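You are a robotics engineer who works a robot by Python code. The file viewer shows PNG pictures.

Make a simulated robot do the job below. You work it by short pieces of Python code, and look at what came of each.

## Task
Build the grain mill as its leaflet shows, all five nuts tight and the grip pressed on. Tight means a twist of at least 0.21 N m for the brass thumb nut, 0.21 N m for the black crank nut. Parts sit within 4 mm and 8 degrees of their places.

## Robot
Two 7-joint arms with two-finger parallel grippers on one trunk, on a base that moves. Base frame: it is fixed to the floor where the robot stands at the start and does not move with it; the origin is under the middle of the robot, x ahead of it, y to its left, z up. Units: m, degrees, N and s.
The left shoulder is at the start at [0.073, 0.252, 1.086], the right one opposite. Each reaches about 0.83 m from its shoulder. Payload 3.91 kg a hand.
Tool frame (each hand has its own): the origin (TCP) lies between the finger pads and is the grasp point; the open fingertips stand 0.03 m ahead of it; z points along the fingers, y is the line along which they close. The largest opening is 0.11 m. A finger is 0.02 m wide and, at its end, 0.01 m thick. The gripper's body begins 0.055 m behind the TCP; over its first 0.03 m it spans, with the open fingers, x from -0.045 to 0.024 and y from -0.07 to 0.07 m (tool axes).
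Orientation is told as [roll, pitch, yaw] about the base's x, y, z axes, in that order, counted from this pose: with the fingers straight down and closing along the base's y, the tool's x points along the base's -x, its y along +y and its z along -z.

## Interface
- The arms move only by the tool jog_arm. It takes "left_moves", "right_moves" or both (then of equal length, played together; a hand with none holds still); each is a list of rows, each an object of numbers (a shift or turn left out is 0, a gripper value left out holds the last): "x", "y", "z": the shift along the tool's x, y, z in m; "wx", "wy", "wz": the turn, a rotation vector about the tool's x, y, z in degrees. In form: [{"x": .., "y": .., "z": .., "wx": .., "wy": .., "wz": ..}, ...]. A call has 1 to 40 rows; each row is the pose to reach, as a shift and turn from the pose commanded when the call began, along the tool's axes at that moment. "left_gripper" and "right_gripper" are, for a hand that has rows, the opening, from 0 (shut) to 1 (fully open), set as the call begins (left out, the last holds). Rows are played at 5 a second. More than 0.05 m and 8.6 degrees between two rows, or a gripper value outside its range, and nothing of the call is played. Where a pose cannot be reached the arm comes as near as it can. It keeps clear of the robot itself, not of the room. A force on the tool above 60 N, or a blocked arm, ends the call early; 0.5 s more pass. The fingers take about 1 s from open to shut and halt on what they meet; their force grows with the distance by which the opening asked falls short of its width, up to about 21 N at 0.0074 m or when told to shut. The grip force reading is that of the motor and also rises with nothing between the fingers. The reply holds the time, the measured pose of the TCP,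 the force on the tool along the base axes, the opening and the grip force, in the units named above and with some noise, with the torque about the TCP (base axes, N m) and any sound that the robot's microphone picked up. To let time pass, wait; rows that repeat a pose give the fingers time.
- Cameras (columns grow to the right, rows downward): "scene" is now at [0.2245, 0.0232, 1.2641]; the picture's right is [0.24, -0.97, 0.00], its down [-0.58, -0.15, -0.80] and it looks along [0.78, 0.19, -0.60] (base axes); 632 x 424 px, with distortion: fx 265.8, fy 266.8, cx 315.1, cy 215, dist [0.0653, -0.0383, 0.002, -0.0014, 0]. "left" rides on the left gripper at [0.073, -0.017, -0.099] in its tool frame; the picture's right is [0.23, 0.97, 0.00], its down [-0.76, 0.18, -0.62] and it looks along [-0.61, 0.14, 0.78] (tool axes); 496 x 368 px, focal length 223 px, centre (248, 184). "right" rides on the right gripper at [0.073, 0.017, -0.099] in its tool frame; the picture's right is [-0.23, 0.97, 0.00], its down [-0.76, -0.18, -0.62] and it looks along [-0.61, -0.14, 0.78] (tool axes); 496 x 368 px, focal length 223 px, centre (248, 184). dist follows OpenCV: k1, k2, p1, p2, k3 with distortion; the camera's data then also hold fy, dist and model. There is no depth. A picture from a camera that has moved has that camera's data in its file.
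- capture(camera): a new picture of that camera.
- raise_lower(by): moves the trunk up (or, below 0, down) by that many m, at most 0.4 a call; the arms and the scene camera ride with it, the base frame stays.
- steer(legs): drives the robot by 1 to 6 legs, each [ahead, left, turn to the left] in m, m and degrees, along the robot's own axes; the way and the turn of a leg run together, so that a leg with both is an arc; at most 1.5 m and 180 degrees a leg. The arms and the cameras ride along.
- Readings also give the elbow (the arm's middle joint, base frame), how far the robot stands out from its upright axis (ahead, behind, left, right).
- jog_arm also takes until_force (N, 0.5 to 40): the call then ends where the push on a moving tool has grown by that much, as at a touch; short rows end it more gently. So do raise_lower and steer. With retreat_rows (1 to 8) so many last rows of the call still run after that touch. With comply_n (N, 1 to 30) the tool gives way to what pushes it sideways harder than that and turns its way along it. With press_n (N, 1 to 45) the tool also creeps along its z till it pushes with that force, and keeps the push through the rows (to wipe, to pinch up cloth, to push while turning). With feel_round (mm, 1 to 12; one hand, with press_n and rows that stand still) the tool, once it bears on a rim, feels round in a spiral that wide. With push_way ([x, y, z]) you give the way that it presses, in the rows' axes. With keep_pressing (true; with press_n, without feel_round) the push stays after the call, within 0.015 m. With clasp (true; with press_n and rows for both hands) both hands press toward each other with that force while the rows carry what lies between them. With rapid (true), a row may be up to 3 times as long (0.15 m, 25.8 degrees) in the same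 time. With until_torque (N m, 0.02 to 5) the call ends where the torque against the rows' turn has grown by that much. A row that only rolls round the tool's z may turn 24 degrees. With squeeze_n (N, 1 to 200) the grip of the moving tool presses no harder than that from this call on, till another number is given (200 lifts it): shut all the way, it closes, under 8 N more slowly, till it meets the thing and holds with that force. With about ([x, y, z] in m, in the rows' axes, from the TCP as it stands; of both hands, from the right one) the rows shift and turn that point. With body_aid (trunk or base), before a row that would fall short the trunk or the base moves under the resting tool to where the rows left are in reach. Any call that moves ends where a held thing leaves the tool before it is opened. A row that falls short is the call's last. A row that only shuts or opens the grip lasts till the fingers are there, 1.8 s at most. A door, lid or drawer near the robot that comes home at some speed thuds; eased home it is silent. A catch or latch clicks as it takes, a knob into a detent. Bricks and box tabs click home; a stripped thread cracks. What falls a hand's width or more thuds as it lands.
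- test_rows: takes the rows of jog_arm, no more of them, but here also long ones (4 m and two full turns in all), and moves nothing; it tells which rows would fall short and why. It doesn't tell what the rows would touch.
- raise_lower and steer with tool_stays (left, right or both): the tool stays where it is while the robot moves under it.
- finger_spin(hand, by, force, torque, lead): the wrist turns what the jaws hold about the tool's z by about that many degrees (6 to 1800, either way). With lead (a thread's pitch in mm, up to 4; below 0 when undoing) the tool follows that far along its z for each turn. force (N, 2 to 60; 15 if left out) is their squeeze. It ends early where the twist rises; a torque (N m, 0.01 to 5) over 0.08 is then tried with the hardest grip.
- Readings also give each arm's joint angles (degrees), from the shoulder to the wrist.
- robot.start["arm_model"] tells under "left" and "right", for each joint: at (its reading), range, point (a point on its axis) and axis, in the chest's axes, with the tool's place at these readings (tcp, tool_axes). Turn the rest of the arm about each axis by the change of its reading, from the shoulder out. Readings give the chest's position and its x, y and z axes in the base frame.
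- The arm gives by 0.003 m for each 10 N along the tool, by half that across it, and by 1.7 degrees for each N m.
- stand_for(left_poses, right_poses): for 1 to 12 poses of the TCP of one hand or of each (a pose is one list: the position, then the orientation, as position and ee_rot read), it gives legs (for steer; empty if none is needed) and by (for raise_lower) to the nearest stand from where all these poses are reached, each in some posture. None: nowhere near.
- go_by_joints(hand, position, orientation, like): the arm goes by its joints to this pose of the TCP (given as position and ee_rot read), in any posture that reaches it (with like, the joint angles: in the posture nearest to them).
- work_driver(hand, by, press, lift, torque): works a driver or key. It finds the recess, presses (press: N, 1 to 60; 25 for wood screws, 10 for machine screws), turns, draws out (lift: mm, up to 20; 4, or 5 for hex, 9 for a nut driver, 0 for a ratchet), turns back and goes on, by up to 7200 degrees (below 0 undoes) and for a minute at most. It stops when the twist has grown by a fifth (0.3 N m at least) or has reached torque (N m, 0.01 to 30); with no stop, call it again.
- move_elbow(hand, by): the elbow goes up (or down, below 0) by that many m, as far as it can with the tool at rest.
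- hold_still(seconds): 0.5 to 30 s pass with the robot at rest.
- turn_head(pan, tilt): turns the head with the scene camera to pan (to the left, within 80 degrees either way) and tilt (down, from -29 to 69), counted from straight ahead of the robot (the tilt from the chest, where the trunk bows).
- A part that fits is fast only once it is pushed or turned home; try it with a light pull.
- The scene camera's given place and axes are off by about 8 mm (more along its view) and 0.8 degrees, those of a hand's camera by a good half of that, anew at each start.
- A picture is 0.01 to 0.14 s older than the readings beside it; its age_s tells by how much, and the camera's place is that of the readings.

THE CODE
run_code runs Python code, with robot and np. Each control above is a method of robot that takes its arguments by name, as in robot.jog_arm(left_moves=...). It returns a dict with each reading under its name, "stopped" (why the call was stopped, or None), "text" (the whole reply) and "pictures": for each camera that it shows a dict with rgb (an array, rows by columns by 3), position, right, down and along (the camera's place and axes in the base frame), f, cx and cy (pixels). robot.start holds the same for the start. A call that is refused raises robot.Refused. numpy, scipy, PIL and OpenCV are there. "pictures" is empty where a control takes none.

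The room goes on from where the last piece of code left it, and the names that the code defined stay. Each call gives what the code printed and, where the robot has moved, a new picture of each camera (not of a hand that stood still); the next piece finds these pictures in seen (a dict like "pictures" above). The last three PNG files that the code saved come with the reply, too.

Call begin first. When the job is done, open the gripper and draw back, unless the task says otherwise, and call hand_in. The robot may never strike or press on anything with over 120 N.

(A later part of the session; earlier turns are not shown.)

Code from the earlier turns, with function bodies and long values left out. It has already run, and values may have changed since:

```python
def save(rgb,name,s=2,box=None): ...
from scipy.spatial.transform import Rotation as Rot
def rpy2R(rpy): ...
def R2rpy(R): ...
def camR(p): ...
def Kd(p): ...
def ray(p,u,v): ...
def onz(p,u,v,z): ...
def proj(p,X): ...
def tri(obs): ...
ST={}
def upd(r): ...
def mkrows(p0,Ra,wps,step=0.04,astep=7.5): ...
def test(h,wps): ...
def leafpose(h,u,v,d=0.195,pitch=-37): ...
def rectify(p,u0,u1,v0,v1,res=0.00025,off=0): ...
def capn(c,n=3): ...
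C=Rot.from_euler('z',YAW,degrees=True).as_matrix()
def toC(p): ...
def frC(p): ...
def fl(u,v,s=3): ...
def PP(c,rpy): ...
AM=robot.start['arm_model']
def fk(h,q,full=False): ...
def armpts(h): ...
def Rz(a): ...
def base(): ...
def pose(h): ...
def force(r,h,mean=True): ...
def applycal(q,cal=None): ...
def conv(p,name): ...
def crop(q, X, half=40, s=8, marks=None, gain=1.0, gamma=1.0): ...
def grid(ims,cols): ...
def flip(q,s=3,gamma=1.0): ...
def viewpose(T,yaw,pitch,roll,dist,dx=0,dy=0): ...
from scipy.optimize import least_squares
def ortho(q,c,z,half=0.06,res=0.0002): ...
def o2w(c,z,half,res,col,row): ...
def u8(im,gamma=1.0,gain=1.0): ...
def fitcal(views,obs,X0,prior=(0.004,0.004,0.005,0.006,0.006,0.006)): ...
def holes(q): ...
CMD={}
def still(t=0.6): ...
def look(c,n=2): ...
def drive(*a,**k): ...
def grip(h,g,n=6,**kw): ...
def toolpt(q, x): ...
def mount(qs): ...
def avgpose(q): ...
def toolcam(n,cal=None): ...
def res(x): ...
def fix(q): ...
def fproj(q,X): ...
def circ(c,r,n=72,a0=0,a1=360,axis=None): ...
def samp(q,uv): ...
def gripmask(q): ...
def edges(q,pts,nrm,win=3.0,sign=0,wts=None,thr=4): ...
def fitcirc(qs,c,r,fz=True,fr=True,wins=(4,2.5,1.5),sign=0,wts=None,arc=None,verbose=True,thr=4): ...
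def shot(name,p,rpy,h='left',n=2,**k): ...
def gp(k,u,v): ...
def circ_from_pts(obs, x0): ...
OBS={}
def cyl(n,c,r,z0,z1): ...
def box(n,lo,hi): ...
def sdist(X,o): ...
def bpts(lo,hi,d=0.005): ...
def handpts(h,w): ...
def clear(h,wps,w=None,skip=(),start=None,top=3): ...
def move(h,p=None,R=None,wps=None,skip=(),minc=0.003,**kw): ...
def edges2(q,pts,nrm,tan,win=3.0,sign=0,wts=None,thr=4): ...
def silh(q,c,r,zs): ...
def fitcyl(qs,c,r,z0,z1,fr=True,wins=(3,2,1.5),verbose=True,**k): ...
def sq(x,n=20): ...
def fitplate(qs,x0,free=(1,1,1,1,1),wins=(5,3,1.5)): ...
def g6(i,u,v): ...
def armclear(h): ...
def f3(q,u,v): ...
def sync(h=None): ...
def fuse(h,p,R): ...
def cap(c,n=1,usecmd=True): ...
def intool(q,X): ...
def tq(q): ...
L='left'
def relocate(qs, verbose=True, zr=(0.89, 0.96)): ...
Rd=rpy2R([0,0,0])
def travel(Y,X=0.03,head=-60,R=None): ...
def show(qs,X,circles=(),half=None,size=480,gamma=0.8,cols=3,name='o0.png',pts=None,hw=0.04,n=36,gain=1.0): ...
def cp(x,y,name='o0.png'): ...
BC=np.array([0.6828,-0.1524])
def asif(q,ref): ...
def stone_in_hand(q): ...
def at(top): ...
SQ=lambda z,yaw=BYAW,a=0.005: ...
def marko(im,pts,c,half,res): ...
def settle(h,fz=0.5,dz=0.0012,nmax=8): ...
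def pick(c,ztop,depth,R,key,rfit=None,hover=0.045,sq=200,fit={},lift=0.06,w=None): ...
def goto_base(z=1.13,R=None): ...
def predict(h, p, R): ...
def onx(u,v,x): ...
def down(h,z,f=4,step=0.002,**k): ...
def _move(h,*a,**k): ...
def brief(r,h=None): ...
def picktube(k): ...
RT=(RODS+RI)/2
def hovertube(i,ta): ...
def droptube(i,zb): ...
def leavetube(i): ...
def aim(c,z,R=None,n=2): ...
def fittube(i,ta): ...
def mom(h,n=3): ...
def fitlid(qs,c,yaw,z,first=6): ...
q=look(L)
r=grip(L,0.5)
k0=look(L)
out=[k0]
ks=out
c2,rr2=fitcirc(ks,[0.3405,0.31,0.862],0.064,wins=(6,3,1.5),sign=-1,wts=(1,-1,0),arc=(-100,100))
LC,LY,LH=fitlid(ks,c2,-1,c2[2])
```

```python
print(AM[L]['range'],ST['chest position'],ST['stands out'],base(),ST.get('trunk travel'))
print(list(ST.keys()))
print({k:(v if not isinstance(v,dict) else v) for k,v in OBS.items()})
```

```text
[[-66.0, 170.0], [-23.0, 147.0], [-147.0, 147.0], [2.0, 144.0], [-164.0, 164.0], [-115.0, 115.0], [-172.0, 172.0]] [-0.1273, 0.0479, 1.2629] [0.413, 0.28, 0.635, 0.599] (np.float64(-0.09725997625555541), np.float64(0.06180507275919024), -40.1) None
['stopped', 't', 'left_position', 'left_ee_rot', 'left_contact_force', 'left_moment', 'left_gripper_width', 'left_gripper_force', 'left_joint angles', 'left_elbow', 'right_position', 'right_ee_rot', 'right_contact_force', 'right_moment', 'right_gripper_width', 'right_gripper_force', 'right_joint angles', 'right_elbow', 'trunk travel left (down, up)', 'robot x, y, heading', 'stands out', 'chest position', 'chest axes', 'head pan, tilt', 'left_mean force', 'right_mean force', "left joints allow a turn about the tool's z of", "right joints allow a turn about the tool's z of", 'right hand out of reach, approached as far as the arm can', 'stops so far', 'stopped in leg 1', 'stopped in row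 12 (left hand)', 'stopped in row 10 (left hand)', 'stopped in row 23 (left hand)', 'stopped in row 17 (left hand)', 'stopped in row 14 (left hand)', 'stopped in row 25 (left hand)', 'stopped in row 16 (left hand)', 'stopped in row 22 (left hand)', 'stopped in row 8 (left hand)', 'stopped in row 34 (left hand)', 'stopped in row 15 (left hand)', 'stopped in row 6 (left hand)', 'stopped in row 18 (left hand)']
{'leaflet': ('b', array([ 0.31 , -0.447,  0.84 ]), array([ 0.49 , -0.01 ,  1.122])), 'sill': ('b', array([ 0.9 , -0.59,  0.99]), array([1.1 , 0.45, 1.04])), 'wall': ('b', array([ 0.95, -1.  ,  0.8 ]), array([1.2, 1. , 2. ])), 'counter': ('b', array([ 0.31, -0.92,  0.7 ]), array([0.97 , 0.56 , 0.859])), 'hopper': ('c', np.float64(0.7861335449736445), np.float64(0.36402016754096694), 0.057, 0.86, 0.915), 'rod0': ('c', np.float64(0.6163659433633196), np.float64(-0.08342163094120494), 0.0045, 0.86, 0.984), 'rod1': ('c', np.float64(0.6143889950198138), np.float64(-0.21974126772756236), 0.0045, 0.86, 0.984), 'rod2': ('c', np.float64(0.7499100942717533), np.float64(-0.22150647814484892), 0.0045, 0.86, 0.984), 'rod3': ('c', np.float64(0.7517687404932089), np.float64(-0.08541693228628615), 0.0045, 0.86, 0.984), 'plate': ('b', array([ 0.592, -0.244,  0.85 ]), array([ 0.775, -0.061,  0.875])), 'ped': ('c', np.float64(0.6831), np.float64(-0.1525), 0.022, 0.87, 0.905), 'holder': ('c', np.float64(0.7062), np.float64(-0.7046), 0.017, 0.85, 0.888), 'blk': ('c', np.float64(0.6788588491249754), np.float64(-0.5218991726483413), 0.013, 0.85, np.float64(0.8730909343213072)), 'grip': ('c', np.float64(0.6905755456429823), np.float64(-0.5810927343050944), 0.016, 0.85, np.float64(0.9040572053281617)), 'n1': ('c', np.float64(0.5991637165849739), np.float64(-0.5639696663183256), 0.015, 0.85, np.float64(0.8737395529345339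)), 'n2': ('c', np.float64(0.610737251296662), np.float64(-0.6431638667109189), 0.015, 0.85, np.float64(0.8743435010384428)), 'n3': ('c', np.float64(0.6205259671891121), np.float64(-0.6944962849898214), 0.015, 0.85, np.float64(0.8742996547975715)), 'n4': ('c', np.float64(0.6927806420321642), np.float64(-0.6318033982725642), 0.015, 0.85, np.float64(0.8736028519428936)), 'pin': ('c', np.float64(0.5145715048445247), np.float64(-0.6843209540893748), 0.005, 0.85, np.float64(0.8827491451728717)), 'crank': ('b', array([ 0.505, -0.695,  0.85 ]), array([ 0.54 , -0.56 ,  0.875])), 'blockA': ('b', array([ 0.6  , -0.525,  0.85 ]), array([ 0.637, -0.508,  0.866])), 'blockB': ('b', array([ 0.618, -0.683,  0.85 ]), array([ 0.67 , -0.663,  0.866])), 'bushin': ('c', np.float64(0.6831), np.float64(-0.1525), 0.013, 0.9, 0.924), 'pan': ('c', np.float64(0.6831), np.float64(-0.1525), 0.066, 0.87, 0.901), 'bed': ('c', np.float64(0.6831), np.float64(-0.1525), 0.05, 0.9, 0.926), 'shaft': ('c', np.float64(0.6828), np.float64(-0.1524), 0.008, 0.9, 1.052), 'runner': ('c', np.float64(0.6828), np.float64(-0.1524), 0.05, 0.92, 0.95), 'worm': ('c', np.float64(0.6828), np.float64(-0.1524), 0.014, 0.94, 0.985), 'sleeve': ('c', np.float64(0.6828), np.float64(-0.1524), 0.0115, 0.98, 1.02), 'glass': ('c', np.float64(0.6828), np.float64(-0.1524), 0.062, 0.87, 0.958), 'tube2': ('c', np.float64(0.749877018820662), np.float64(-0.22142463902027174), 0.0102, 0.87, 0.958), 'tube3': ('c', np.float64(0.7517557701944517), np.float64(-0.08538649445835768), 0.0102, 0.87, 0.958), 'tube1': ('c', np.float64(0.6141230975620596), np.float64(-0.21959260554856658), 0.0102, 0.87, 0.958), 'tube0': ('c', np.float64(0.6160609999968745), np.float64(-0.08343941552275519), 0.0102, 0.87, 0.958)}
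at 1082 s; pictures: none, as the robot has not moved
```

```python
x,y,a=base();Rc0=Rz(-a)@C.T@np.array(ST['chest axes']).T;pc0=Rz(-a)@(toC(ST['chest position'])-[x,y,0])
print(Rc0.round(3),pc0,ST['trunk travel left (down, up)'])
print('shoulder',pc0+Rc0@np.array(AM[L]['point'][1]), 'right elbow',Rz(-a)@(toC(ST['right_elbow'])-[x,y,0]),'right tcp',Rz(-a)@(pose('right')[0]-[x,y,0]))
def iks(h,p,R,B,dz=0,q0=None,n=12,seed=0):
    Rc=Rz(B[2])@Rc0;pc=np.array([B[0],B[1],dz])+Rz(B[2])@pc0;rg=np.array(AM[h]['range']);rng=np.random.default_rng(seed);out=[]
    mid=rg.mean(1);hw=(rg[:,1]-rg[:,0])/2
    for i in range(n if q0 is None else 1):
        s=rng.uniform(rg[:,0]+5,rg[:,1]-5) if q0 is None else np.clip(q0,rg[:,0]+.1,rg[:,1]-.1)
        def rs(q):
            a,b=fk(h,q);return np.r_[(pc+Rc@a-p)*1e4,Rot.from_matrix((Rc@b).T@R).as_rotvec()*2e3,((q-mid)/hw)**3 if q0 is None else (q-s)*0.01]
        r=least_squares(rs,s,bounds=(rg[:,0],rg[:,1]),max_nfev=60)
        if np.linalg.norm(r.fun[:6])<5:
            pts=pc+fk(h,r.x,True)[2]@Rc.T;out.append((round(float(np.minimum(r.x-rg[:,0],rg[:,1]-r.x).min()),1),np.round(r.x),pts[3].round(2),pts[5].round(2)))
    out.sort(key=lambda t:-t[0]);return out
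def RH(az,up):
    z=np.array([np.cos(np.radians(az)),np.sin(np.radians(az)),0]);yv=np.array([0,0,up*1.]);return np.stack([np.cross(yv,z),yv,z],1)
import time;t0=time.time()
for up in (-1,1):
    for B in ((-0.25,0.1,-20),(-0.3,0.06,0),(-0.25,0.3,-40)):
        o=iks(L,np.array([0.269,0.309,0.8547]),RH(0,up),B,n=5);print('pinch',up,B,o[:2])
    for B in ((0.03,0.2,-60),(0.03,0.1,-60),(0.03,0.3,-60)):
        o=iks(L,np.array([0.6828,-0.0814,0.98]),RH(-90,up),B,n=5);print('mill',up,B,o[:2])
print(time.time()-t0)
```

```text
[[ 0.993 -0.001  0.114]
 [ 0.001  1.     0.   ]
 [-0.114  0.     0.993]] [-0.0208 -0.0009  1.2629] [-0.517, -0.002]
shoulder [-0.0012  0.2511  1.2606] right elbow [ 0.1965 -0.5211  1.2316] right tcp [ 0.376  -0.3012  1.2122]
pinch -1 (-0.25, 0.1, -20) [(24.9, array([  -9.,    4.,    6.,   96., -117.,  -17., -147.]), array([-0.21,  0.38,  0.93]), array([0.08, 0.31, 0.85])), (22.1, array([  -9.,    6.,    4.,   96., -112.,  -19., -150.]), array([-0.21,  0.39,  0.93]), array([0.08, 0.31, 0.85]))]
pinch -1 (-0.3, 0.06, 0) [(31.6, array([  63.,   31., -115.,   71.,  132.,   67.,   52.]), array([-0.06,  0.46,  1.09]), array([0.08, 0.31, 0.85])), (30.0, array([  19.,   14.,  -23.,   71., -108.,  -20., -142.]), array([-0.21,  0.38,  0.95]), array([0.08, 0.31, 0.85]))]
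pinch -1 (-0.25, 0.3, -40) [(8.1, array([ 39.,  41., -91.,  95., 138., 107.,  32.]), array([0.15, 0.55, 1.03]), array([0.08, 0.31, 0.85])), (6.5, array([  -8.,   -7.,    1.,   95., -108.,  -39., -166.]), array([-0.15,  0.5 ,  0.93]), array([0.08, 0.31, 0.85]))]
mill -1 (0.03, 0.2, -60) [(23.8, array([  82.,   58., -123.,   69.,   71.,   49.,  110.]), array([0.57, 0.3 , 1.19]), array([0.68, 0.11, 0.98])), (12.7, array([  84.,    3.,  128.,   69.,  -12., -102.,  -40.]), array([0.44, 0.07, 1.17]), array([0.68, 0.11, 0.98]))]
mill -1 (0.03, 0.1, -60) [(35.7, array([ 14.,  66., -30.,  79.,  16.,  37., 136.]), array([0.53, 0.34, 1.12]), array([0.68, 0.11, 0.98])), (23.8, array([  80.,   72., -123.,   79.,   64.,   53.,  110.]), array([0.57, 0.28, 1.21]), array([0.68, 0.11, 0.98]))]
mill -1 (0.03, 0.3, -60) [(26.6, array([  79.,   42., -120.,   49.,   72.,   47.,  119.]), array([0.55, 0.31, 1.17]), array([0.68, 0.11, 0.98])), (22.9, array([ 77.,  -0., 114.,  49.,   3., -84., -31.]), array([0.43, 0.17, 1.14]), array([0.68, 0.11, 0.98]))]
pinch 1 (-0.25, 0.1, -20) [(26.8, array([  25.,   51.,  -73.,   96.,  119.,   76., -145.]), array([-0.01,  0.54,  1.04]), array([0.08, 0.31, 0.85])), (23.6, array([  -8.,    1.,    9.,   96.,   54.,   14., -140.]), array([-0.22,  0.36,  0.93]), array([0.08, 0.31, 0.85]))]
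pinch 1 (-0.3, 0.06, 0) [(29.5, array([  36.,   31.,  -65.,   71.,  106.,   45., -143.]), array([-0.14,  0.46,  1.01]), array([0.08, 0.31, 0.85])), (28.8, array([  16.,    6.,   -9.,   71.,   41.,   12., -123.]), array([-0.22,  0.34,  0.94]), array([0.08, 0.31, 0.85]))]
pinch 1 (-0.25, 0.3, -40) [(11.6, array([  15.,   36.,  -57.,   95.,  118.,   91., -160.]), array([0.07, 0.59, 0.98]), array([0.08, 0.31, 0.85])), (4.4, array([  -6.,  -19.,   13.,   95.,   52.,   28., -155.]), array([-0.18,  0.44,  0.94]), array([0.08, 0.31, 0.85]))]
mill 1 (0.03, 0.2, -60) [(48.4, array([ 25.,  25.,  14.,  69., -74.,  51.,   5.]), array([0.44, 0.3 , 0.99]), array([0.68, 0.11, 0.98])), (9.9, array([  64.,   -4.,   94.,   69., -154.,   99.,  -17.]), array([0.39, 0.09, 1.08]), array([0.68, 0.11, 0.98]))]
mill 1 (0.03, 0.1, -60) [(45.8, array([ 14.,  23.,  31.,  79., -79.,  63.,   9.]), array([0.4 , 0.24, 0.97]), array([0.68, 0.11, 0.98])), (14.0, array([  23.,   71.,  -46.,   79., -150.,  -39.,  127.]), array([0.54, 0.33, 1.14]), array([0.68, 0.11, 0.98]))]
mill 1 (0.03, 0.3, -60) [(46.5, array([ 42.,  24.,  -4.,  49., -64.,  44.,  -6.]), array([0.47, 0.32, 1.03]), array([0.68, 0.11, 0.98])), (11.3, array([  66.,   -2.,   88.,   49., -153.,   81.,  -20.]), array([0.41, 0.19, 1.09]), array([0.68, 0.11, 0.98]))]
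21.53782868385315
at 1082 s; pictures: none, as the robot has not moved
```

```python
save(u8(ortho(ks[1],LC,0.85,half=0.12,res=0.0003)) if False else ortho(ks[0],LC,0.85,half=0.12,res=0.0003),'o1.png',1)
move(L,[0.30,0.30,1.05],Rd,skip='all',quiet=True)
r=drive(-0.2,0.06,-20,tool_stays='left');brief(r,L)
upd(robot.turn_head(pan=75,tilt=35));q=cap('scene');save(q['rgb'],'o0.png',1.5)
```

```text
Traceback (most recent call last):
  File "code109", line 2, in <module>
    move(L,[0.30,0.30,1.05],Rd,skip='all',quiet=True)
    ~~~~^^^^^^^^^^^^^^^^^^^^^^^^^^^^^^^^^^^^^^^^^^^^^
  File "code30", line 11, in move
    return _move(h,wps=wps,**kw)
  File "code83", line 12, in _move
    r=__move(h,*a,**k)
  File "code38", line 14, in _move
    if 'every row is in reach' not in t: raise RuntimeError(t)
                                         ^^^^^^^^^^^^^^^^^^^^^
RuntimeError: left hand would fall short: row 7, 8 (row 7: joint 4 at its end (1 is at the shoulder); short by 0.004 m and 2.0 degrees; the last pose is in reach with the trunk moved by -0.2 m; with body_aid the robot looks for a place from which the rows are in reach)
at 1082 s; pictures: scene, o1.png
```

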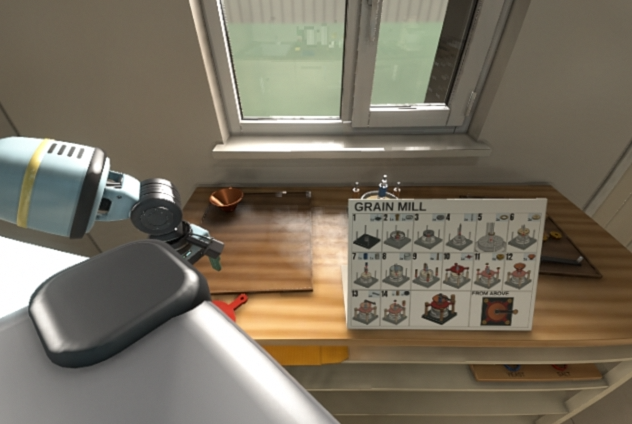

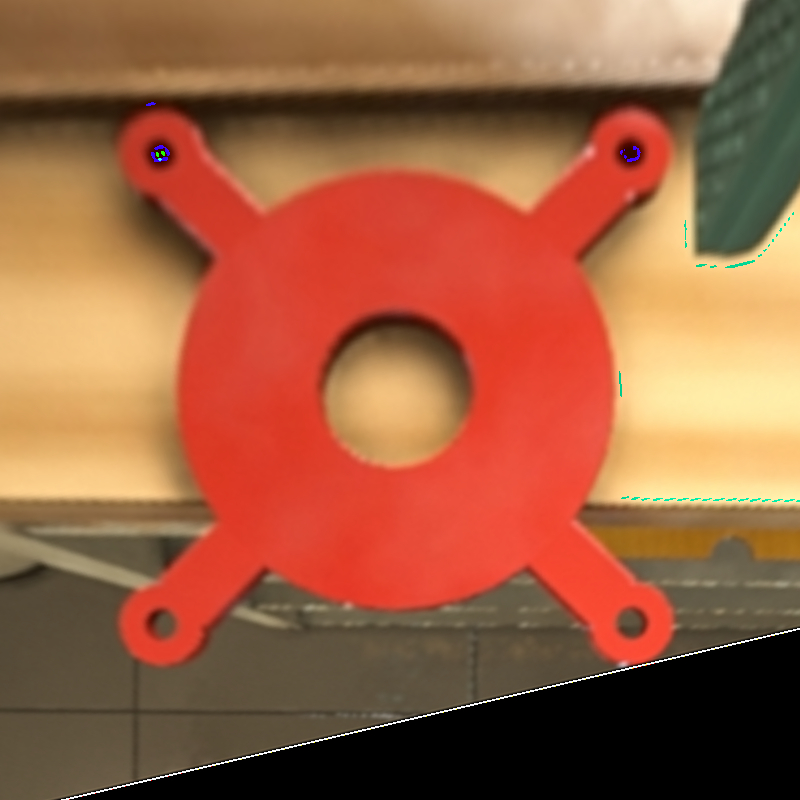

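```python
move(L,[0.37,0.30,1.01],Rd,skip='all',quiet=True)
r=drive(-0.2,0.06,-20,tool_stays='left');brief(r,L)
upd(robot.turn_head(pan=75,tilt=35));q=cap('scene')
```

```text
base [ -0.2051   0.063  -20.    ] stopped None [0.506, 0.28, 0.597, 0.599] [-0.232, 0.0174, 1.2651]
['stops so far: 1']
left p [0.371  0.2998 1.0139] rot [-0.  -0.4  0.1] F [ 0.4 -0.9  0.4] M [ 0.03 -0.02 -0.02] w 0.1099 gf 0.0 elb [0.13 0.49 1.16] q [  58   57  -46   91   70 -100   44]
at 1092 s; pictures: scene, right, left
```

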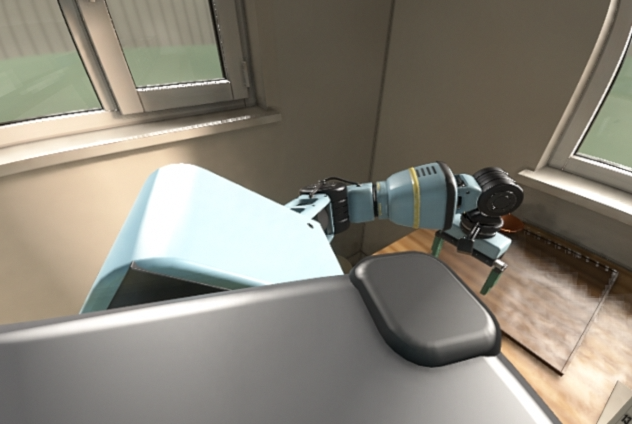

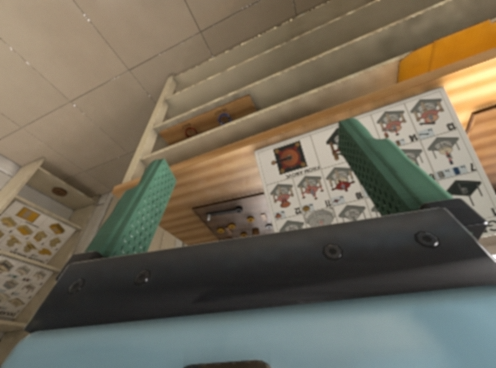

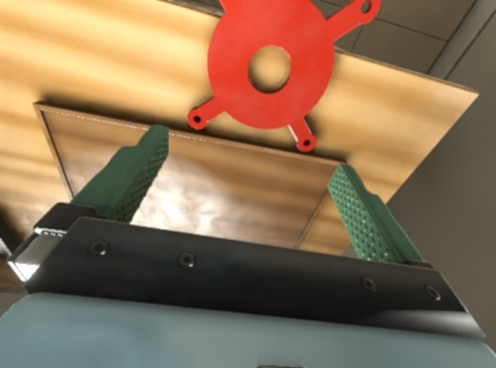

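```python
move(L,[0.27,0.30,1.03],rpy2R([0,0,45]),skip='all',quiet=True)
r=drive(-0.3,0.06,-5,tool_stays='left');brief(r,L)
RP=RH(0,-1)
wps=[(np.array([0.24,0.31,1.02]),rpy2R([0,0,90])),(np.array([0.2,0.31,0.97]),RP)]
print(clear(L,wps))
t=robot.test_rows(left_moves=mkrows(*CMD[L],wps,0.04,7.5));print(t['text'])
upd(robot.turn_head(pan=30,tilt=45))
```

```text
note: pose error [-0.0002 -0.0003  0.0052]
resync
base [-0.2961  0.0542 -5.1   ] stopped None [0.606, 0.28, 0.496, 0.599] [-0.323, -0.0098, 1.2648]
['stops so far: 1']
left p [0.2706 0.3012 1.0392] rot [-0.5 -0.2 45. ] F [-0.2  0.4  0.5] M [-0.01 -0.01  0.  ] w 0.1099 gf 0.0 elb [0.01 0.45 1.16] q [  71   33  -51   74   62 -106   80]
[('counter', 0.0923), ('leaflet', 0.2141), ('hopper', 0.4211)]
every row is in reach
at 1101 s; pictures: scene, right, left
```

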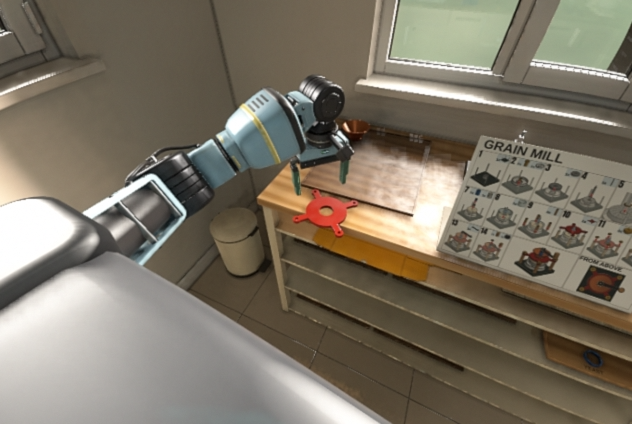

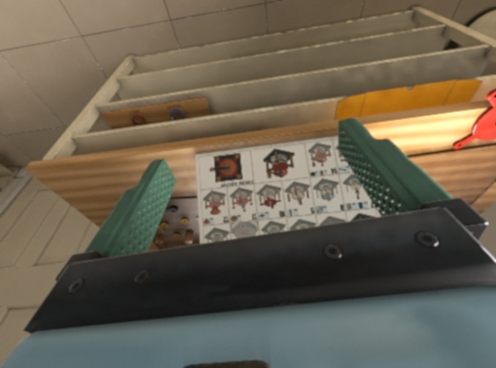

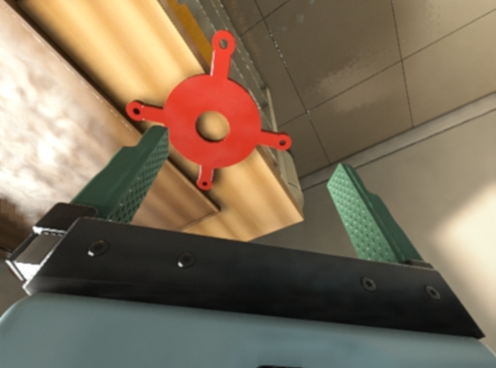

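```python
r=move(L,wps=wps,grip=0.4)
still(0.6);sync(L)
r=move(L,[0.2,0.3093,0.92],RP);p1=look(L)
r=move(L,[0.2,0.3093,0.8547],RP);p2=look(L)
print(CMD[L][0],pose(L)[0])
show([p1,p2],LC,circles=[(LC,0.064),(LC,0.0213)]+[(h,0.0043) for h in LH]+[(h,0.012) for h in LH],hw=0.12,size=800)
```

```text
left p [0.2007 0.3063 0.9729] rot [-90.3  -0.3  89.8] F [ 0.6 -0.9 -1.1] M [-0.02  0.01  0.02] w 0.0443 gf 0.1 elb [-0.25  0.48  0.97] q [  3  32 -23 112 -56 -35 172]
left p [0.2006 0.3116 0.9199] rot [-90.5   0.2  90.2] F [1.2 0.2 0.6] M [ 0.03 -0.04 -0.02] w 0.0443 gf 0.1 elb [-0.29  0.38  0.94] q [ -3  13  -7 103 -72 -15 174]
left p [0.1987 0.3073 0.8559] rot [-90.1   0.   89.8] F [-0.5 -0.2 -0.3] M [-0.    0.03  0.02] w 0.0443 gf 0.0 elb [-0.29  0.29  0.93] q [ -1  -5   9  90 -32  10 119]
[0.1997 0.3089 0.8548] [0.1985 0.3073 0.8557]
at 1110 s; pictures: scene, left, o0.png
```

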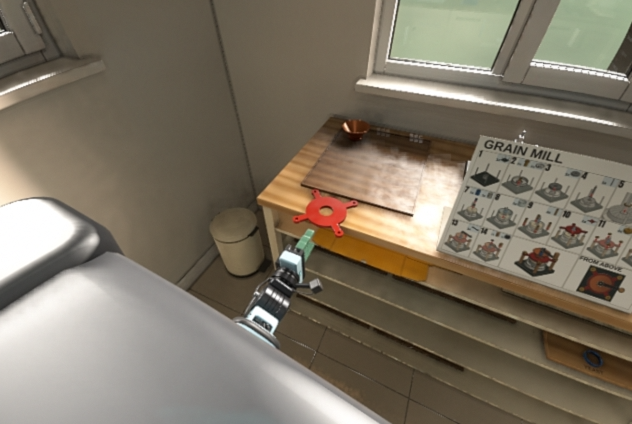

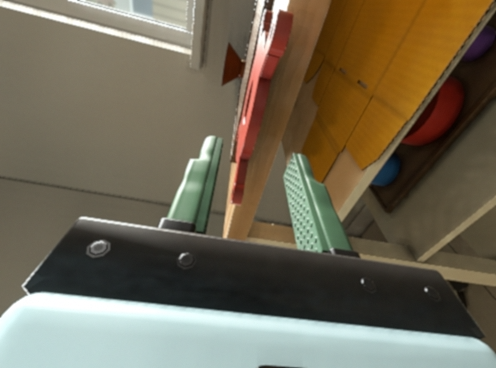

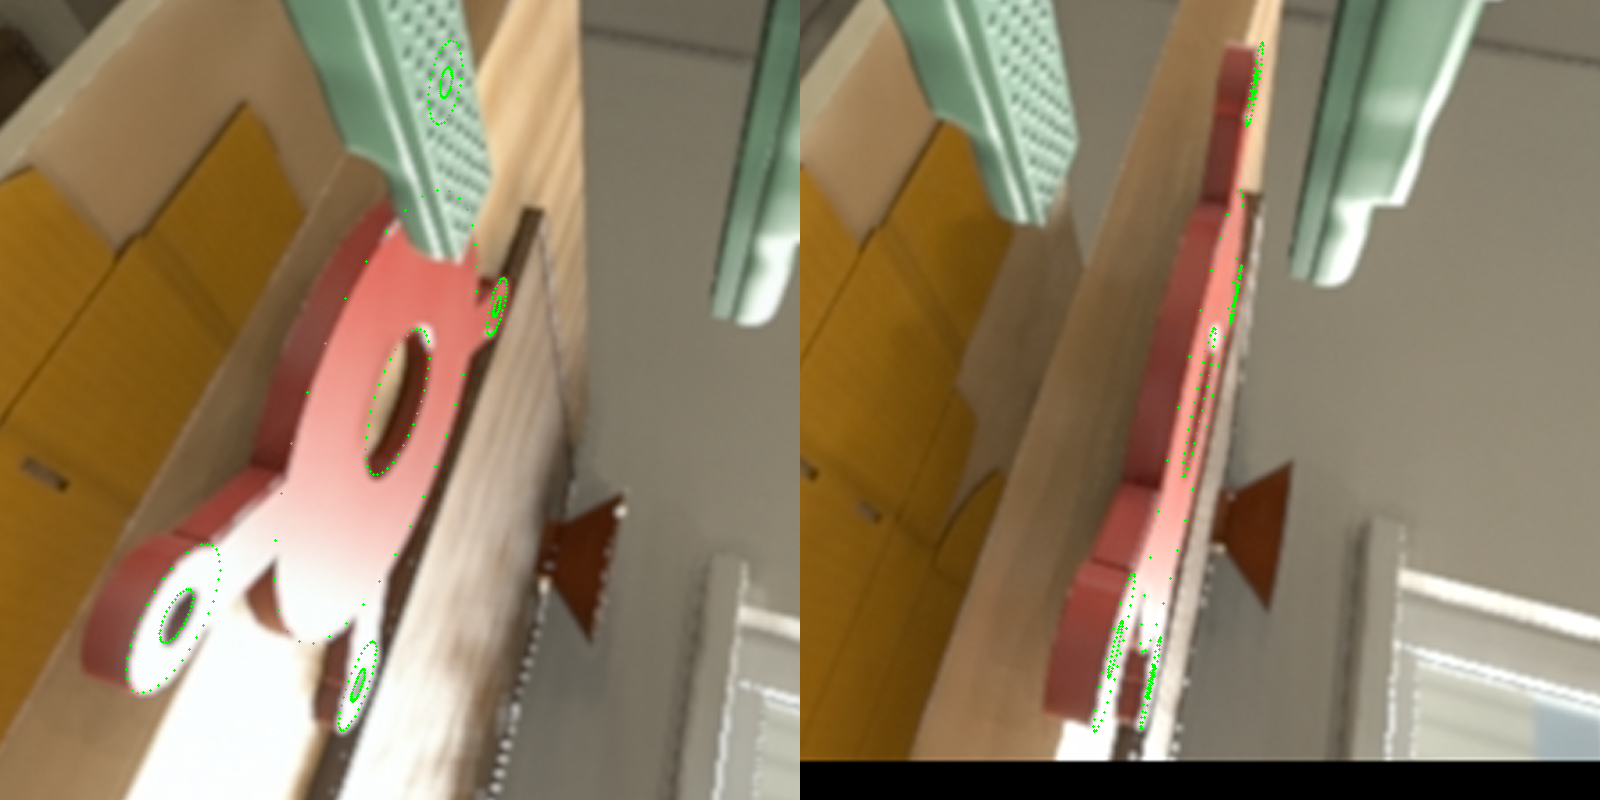

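```python
r=upd(robot.move_elbow(hand='left',by=0.08));brief(r,L);print(r['text'][-400:])
```

```text
left p [0.1996 0.3082 0.8545] rot [-89.9   0.   89.9] F [1.1 0.3 0. ] M [-0.01  0.02 -0.01] w 0.0443 gf 0.0 elb [-0.24  0.46  0.96] q [  6  29 -32  89  93  36  27]
  left hand out of reach, approached as far as the arm can: row 1
s: [81.0, 57.0, -44.8, 120.2, 89.9, -115.3, 47.9]
right_elbow: [-0.0396, -0.4983, 1.2295]
trunk travel left (down, up): [-0.517, -0.002]
robot x, y, heading: [-0.3008, -0.0117, 7.5]
stands out: [0.504, 0.28, 0.48, 0.599]
chest position: [-0.323, -0.0099, 1.2647]
chest axes: [[0.9857, 0.1296, -0.1076], [-0.1304, 0.9915, 0.0001], [0.1067, 0.0139, 0.9942]]
head pan, tilt: [29.9, 44.9]
stops so far: 1
at 1114 s; pictures: scene
```

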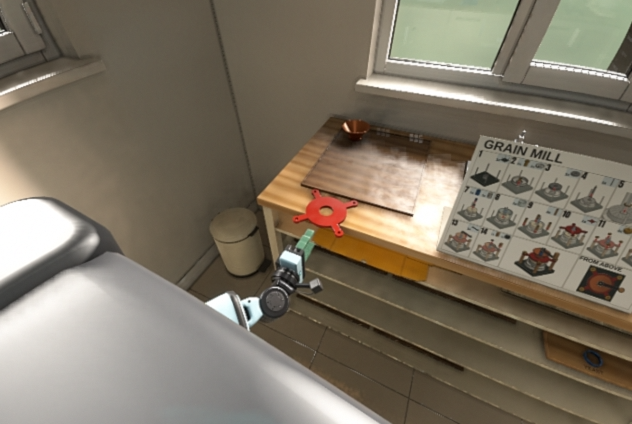

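```python
r=upd(robot.move_elbow(hand='left',by=0.06));brief(r,L)
still(0.8);sync(L)
move(L,[0.23,0.3093,0.8547],RP,skip='all',quiet=True);p3=look(L)
move(L,[0.25,0.3093,0.8547],RP,skip='all',quiet=True);p3=look(L)
r=move(L,[0.2701,0.3093,0.8547],RP,skip='all',step=0.004,until_force=4);p4=look(L)
print(CMD[L][0],pose(L)[0],p4['T'][0],R2rpy(RP.T@p4['T'][1]@Rd) )
LB=LC-[0,0,0.0097]
show([p3,p4],LC+[-0.04,0,0],circles=[(LC,0.064),(LB,0.064)]+[(h,0.012) for h in LH]+[(h-[0,0,0.0097],0.012) for h in LH],hw=0.09,size=800)
```

```text
left p [0.1992 0.3084 0.8546] rot [-89.9   0.   89.9] F [ 0.1 -0.1  0.2] M [ 0.01 -0.01  0.02] w 0.0443 gf 0.0 elb [-0.15  0.51  1.03] q [ 28  44 -71  89 112  61  34]
left p [0.2713 0.3099 0.8541] rot [-90.    0.1  90.4] F [0.6 0.7 0.5] M [ 0.   -0.03  0.01] w 0.0443 gf 0.0 elb [-0.11  0.48  1.03] q [ 36  38 -70  76 112  53  38]
[0.2704 0.3095 0.8548] [0.2711 0.3095 0.8541] [0.2707 0.3096 0.855 ] [ 0.0073 -0.2062 -0.0484]
at 1121 s; pictures: scene, left, o0.png
```

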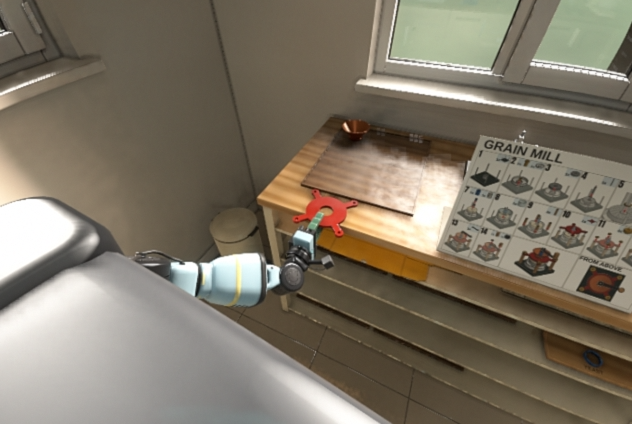

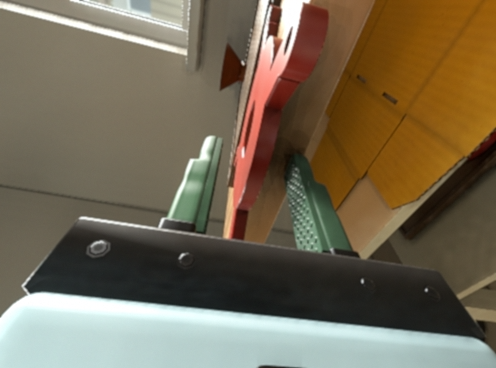

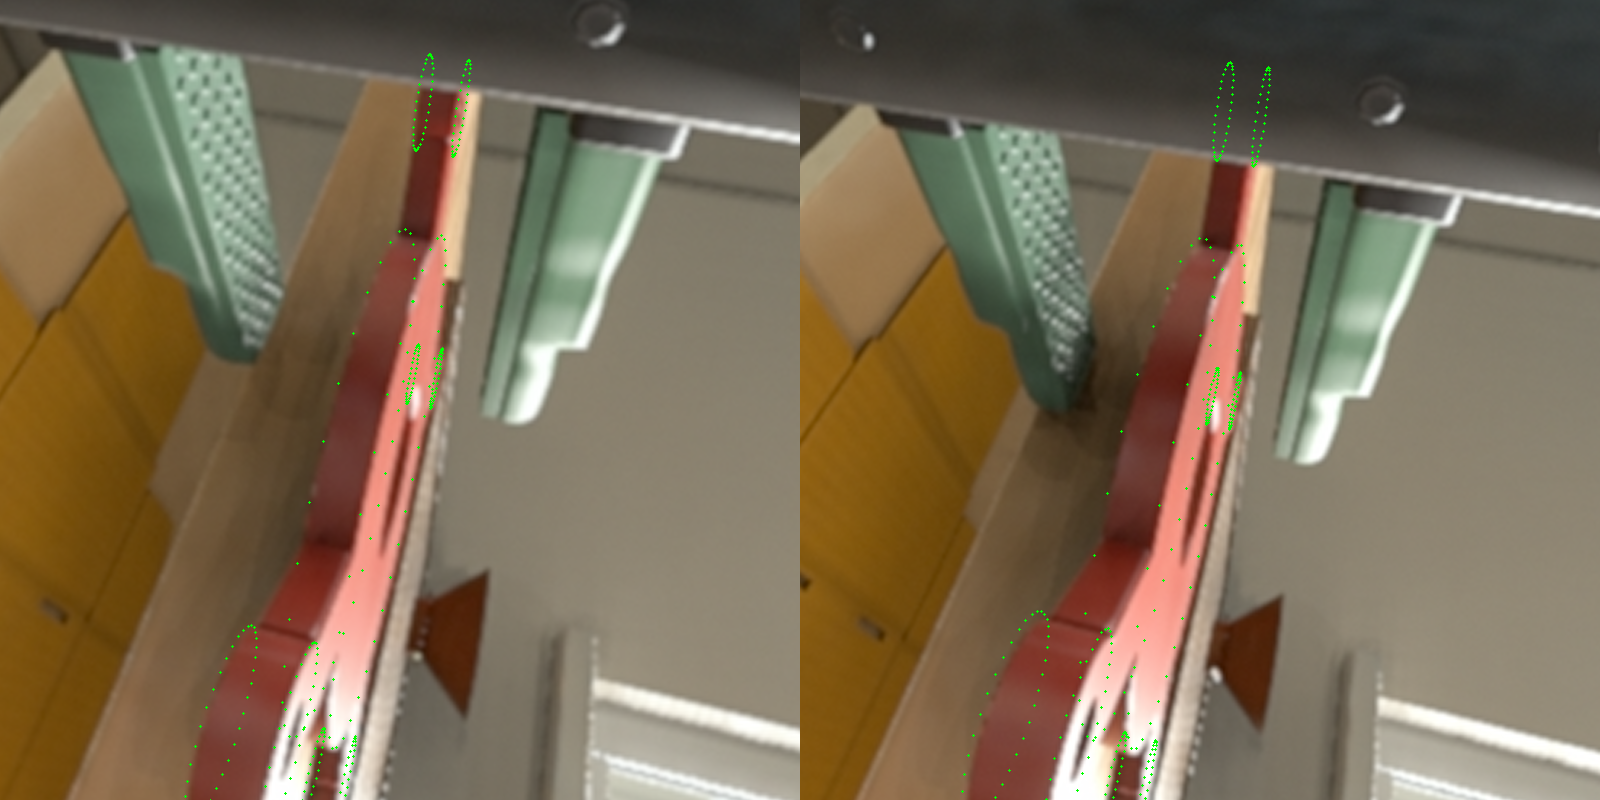

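```python
r=grip(L,0.0,n=8,squeeze_n=6);brief(r,L)
r=grip(L,0.0,n=5,squeeze_n=200);brief(r,L)
g0=look(L,3);T0=g0['T'];print(T0[0],CMD[L][0]);print(mom(L,1))
PG=CMD[L][0].copy()
r=move(L,PG+[0,0,0.012],RP,skip='all',step=0.002,check=False)
g1=look(L,3);print(mom(L,2))
save(grid([g0['rgb'][:260,150:400],g1['rgb'][:260,150:400]],2),'o0.png',3)
```

```text
left p [0.2713 0.3102 0.8543] rot [-90.   -0.   90.4] F [ 0.  -0.3  0.6] M [-0.01  0.   -0.04] w 0.01 gf 7.9 elb [-0.12  0.48  1.02] q [ 36  38 -70  76 113  53  38]
left p [0.2713 0.3102 0.8543] rot [-90.   -0.   90.4] F [ 0.1 -0.3  1. ] M [0.01 0.05 0.01] w 0.0099 gf 21.2 elb [-0.12  0.48  1.02] q [ 36  38 -70  76 113  53  38]
[0.2709 0.3097 0.8551] [0.2705 0.3095 0.855 ]
(array([-0.22, -0.06,  0.07]), array([0.046, 0.06 , 0.02 ]))
left p [0.2707 0.3091 0.8659] rot [-90.1   0.2  89.9] F [-0.1 -0.3 -4.7] M [0.   0.29 0.  ] w 0.0099 gf 20.9 elb [-0.11  0.48  1.03] q [ 36  39 -69  79 114  52  36]
(array([ 0.18, -0.24, -3.82]), array([-0.292, -0.005,  0.024]))
at 1131 s; pictures: scene, left, o0.png
```

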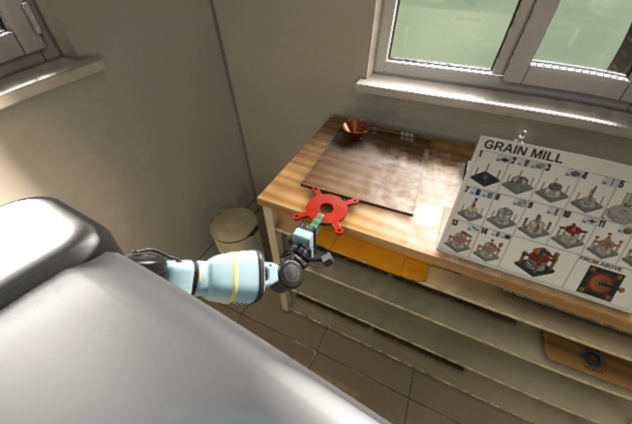

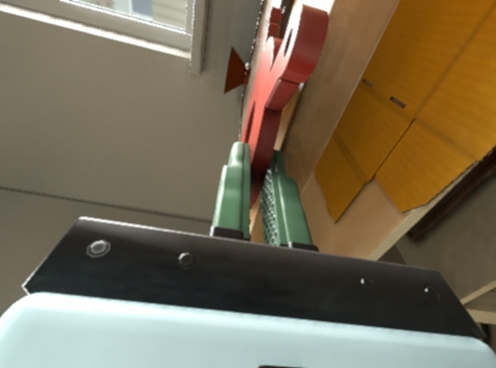

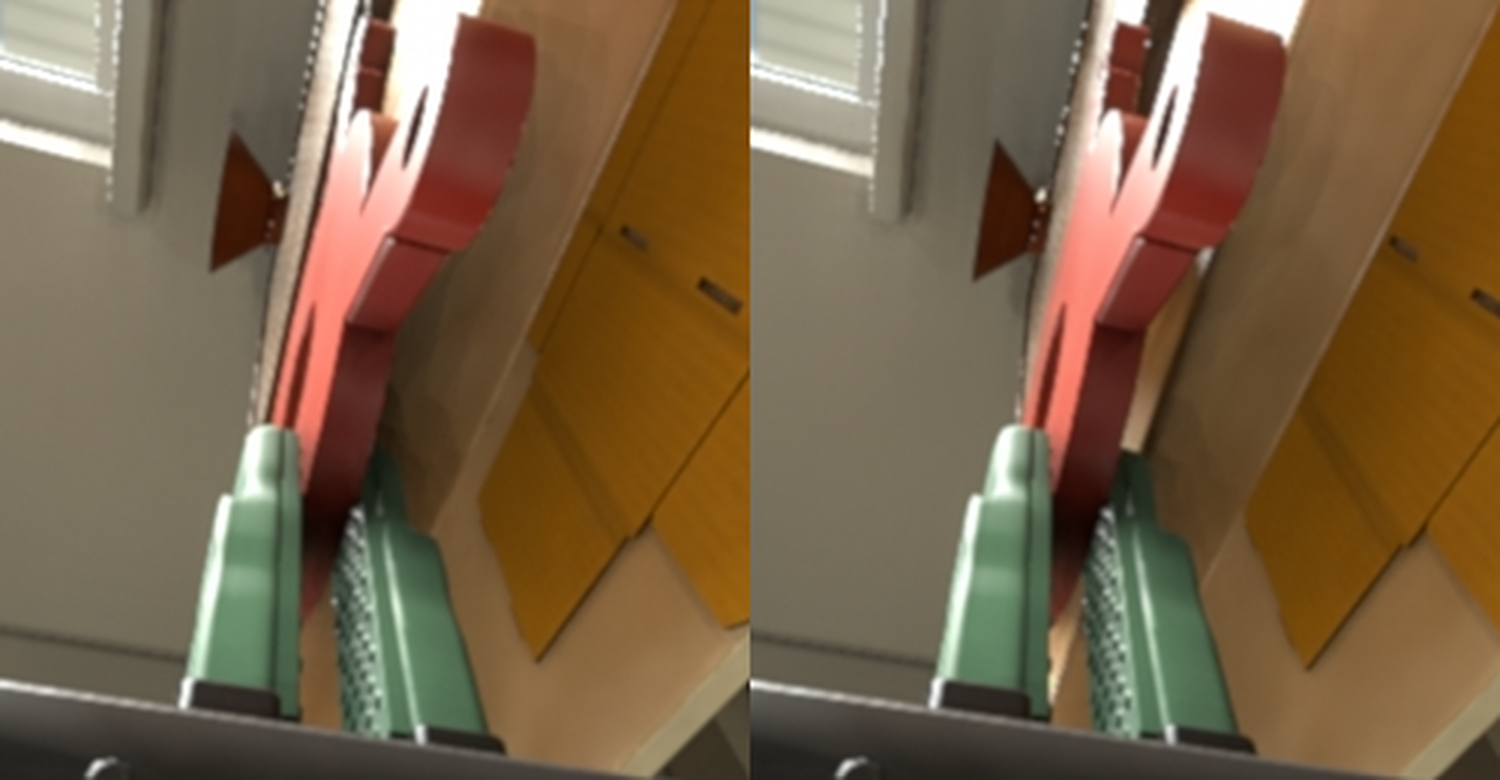

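```python
Tg=(0.5*(T0[0]+np.array([0.2707,0.3096,0.855])),T0[1])
LHt=(LH-Tg[0])@Tg[1];LCt=(LC-Tg[0])@Tg[1];print(LHt,LCt,R2rpy(RP.T@T0[1]@Rd))
r=move(L,[0.27,0.3093,1.0],RP,skip='all',step=0.015)
x,y,a=base();rel=Rz(60)@np.array([0.653,-0.05,0]);pt=np.array([x,y,1.11])+Rz(a)@rel;print(pt)
wps=[(np.array([0.25,0.38,1.08]),RH(-10,-1)),(pt,RH(a-30,-1))]
t=robot.test_rows(left_moves=mkrows(*CMD[L],wps,0.02,4));print(t['text'])
print(predict(L,*wps[-1]))
```

```text
[[-0.0677 -0.0044  0.0013]
 [ 0.0683 -0.0043  0.0015]
 [ 0.0687 -0.0043  0.137 ]
 [-0.067  -0.0044  0.1374]] [ 0.0006 -0.0044  0.0693] [ 0.007  -0.2254 -0.0258]
left p [0.271  0.3082 0.9995] rot [-90.1   0.2  89.9] F [ 0.4  0.  -3.6] M [-0.01  0.29  0.02] w 0.0099 gf 20.7 elb [-0.11  0.54  1.08] q [ 41  51 -65 104 135  55  15]
[0.1203 0.5597 1.11  ]
every row is in reach
([0.767, 0.905, 0.785], array([  9., 108., -54., 100.,  62.,  60., 116.]), array([-0.23,  0.63,  1.34]))
at 1133 s; pictures: scene, left
```

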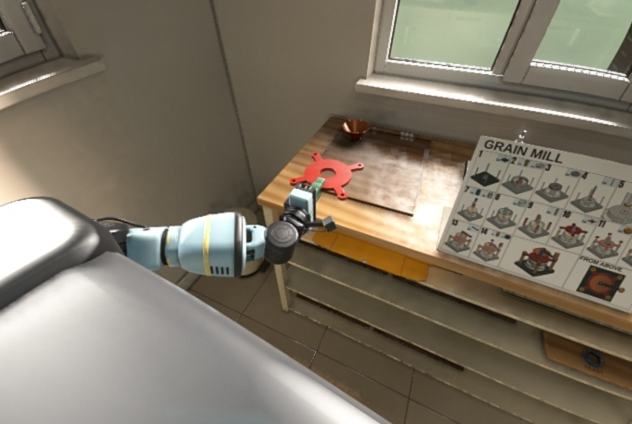

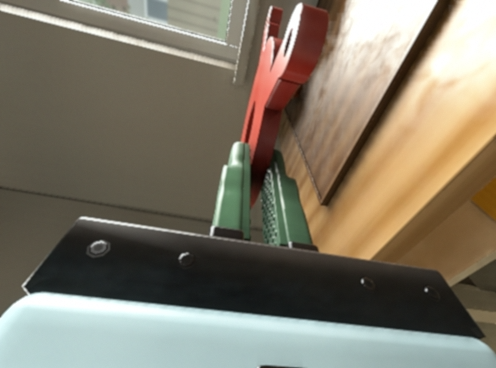

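```python
r=move(L,wps=wps,step=0.02,astep=4,skip='all')
r=drive(None,None,-35);brief(r,L)
r=drive(-0.15,0.28,-35);brief(r,L)
r=drive(None,None,-60);brief(r,L)
upd(robot.turn_head(pan=50,tilt=35))
```

```text
left p [0.1177 0.5592 1.1101] rot [-89.9  -0.4  55.2] F [ 0.9 -0.4 -3.7] M [ 0.19  0.2  -0.01] w 0.0099 gf 20.6 elb [-0.25  0.63  1.33] q [ 23 106 -63 100  57  56 118]
base [ -0.3002   0.0558 -34.5   ] stopped None [0.413, 0.28, 0.702, 0.598] [-0.3208, -0.0009, 1.2646]
['stops so far: 1']
left p [0.3109 0.2872 1.111 ] rot [-89.9  -0.2  25.5] F [ 0.8  0.7 -4. ] M [0.29 0.14 0.01] w 0.0099 gf 21.1 elb [0.03 0.54 1.33] q [ 23 106 -63 100  57  56 119]
base [ -0.1473   0.2772 -34.9   ] stopped None [0.413, 0.28, 0.701, 0.599] [-0.2252, 0.2471, 1.2646]
['stops so far: 1']
left p [0.4614 0.5101 1.1098] rot [-89.9  -0.2  25.5] F [ 0.  -0.7 -3.8] M [0.27 0.09 0.01] w 0.0099 gf 21.3 elb [0.18 0.76 1.33] q [ 23 106 -63 100  57  56 119]
base [ -0.151    0.2819 -60.    ] stopped None [0.413, 0.28, 0.701, 0.599] [-0.2184, 0.2564, 1.2635]
['stops so far: 1']
left p [0.5017 0.2292 1.1094] rot [-89.8  -0.2   0.5] F [-0.3 -0.3 -4.6] M [0.3  0.01 0.02] w 0.0099 gf 20.7 elb [0.35 0.58 1.33] q [ 23 106 -63 100  57  56 119]
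at 1147 s; pictures: scene, right, left
```

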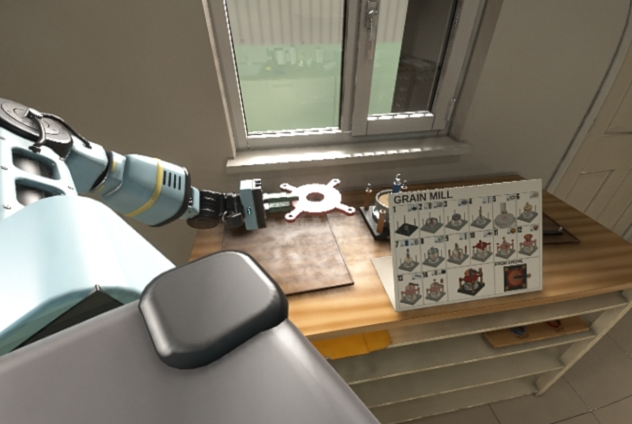

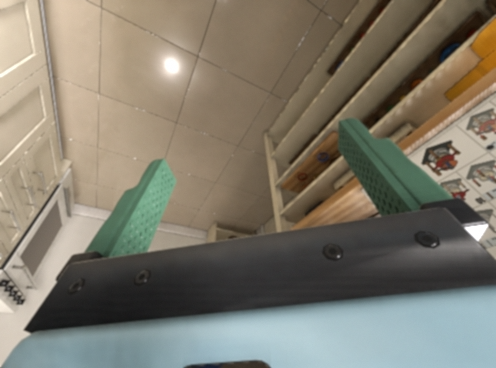

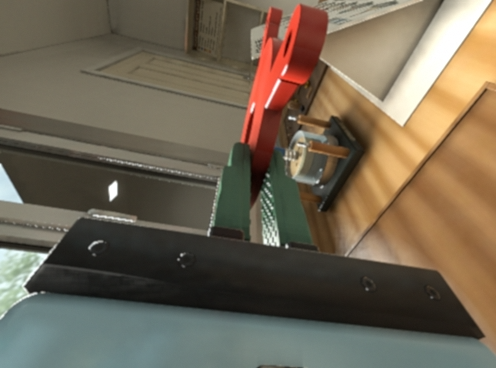

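```python
r=drive(0.03,0.24,-60);brief(r,L)
upd(robot.turn_head(pan=35,tilt=35))
RM=RH(-90,-1)
r=move(L,[0.6828,0.09,1.09],RM,step=0.02,skip='all');m0=look(L)
print(armclear(L))
r=move(L,[0.6828,0.09,1.02],RM,step=0.02,skip='all');m1=look(L)
RT=np.array(RT)
cs=[(np.r_[p[:2],0.984],0.004) for p in RT]+[(np.r_[p[:2],0.957],0.010) for p in RT]+[(np.r_[BC[:2],1.05],0.004),(np.r_[BC[:2],0.956],0.06)]
show([m0,m1],np.r_[BC[:2],0.97],circles=cs,hw=0.12,size=800)
```

```text
base [  0.0312   0.2373 -59.8   ] stopped None [0.413, 0.28, 0.7, 0.6] [-0.0355, 0.2538, 1.2636]
['stops so far: 1']
left p [0.6808 0.1873 1.1073] rot [-89.8  -0.2   0.5] F [ 0.3 -0.1 -3.6] M [ 0.31 -0.01  0.01] w 0.0099 gf 21.8 elb [0.53 0.54 1.33] q [ 23 106 -63 100  57  56 118]
note: pose error [-0.0011 -0.0002  0.009 ]
left p [0.6817 0.0898 1.099 ] rot [-90.6  -0.3  -0.1] F [ 0.3  0.4 -2.9] M [0.3  0.01 0.  ] w 0.0099 gf 20.9 elb [0.55 0.51 1.25] q [ 26  91 -50  97  46  38 124]
resync
[0.396, 0.465, 0.29]
left p [0.6833 0.0898 1.0217] rot [-90.   -0.3   0.3] F [-0.3 -0.2 -4.7] M [ 0.29 -0.01  0.01] w 0.0099 gf 21.3 elb [0.55 0.5  1.2 ] q [ 23  81 -52  88  43  42 120]
at 1156 s; pictures: scene, right, left, o0.png
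```

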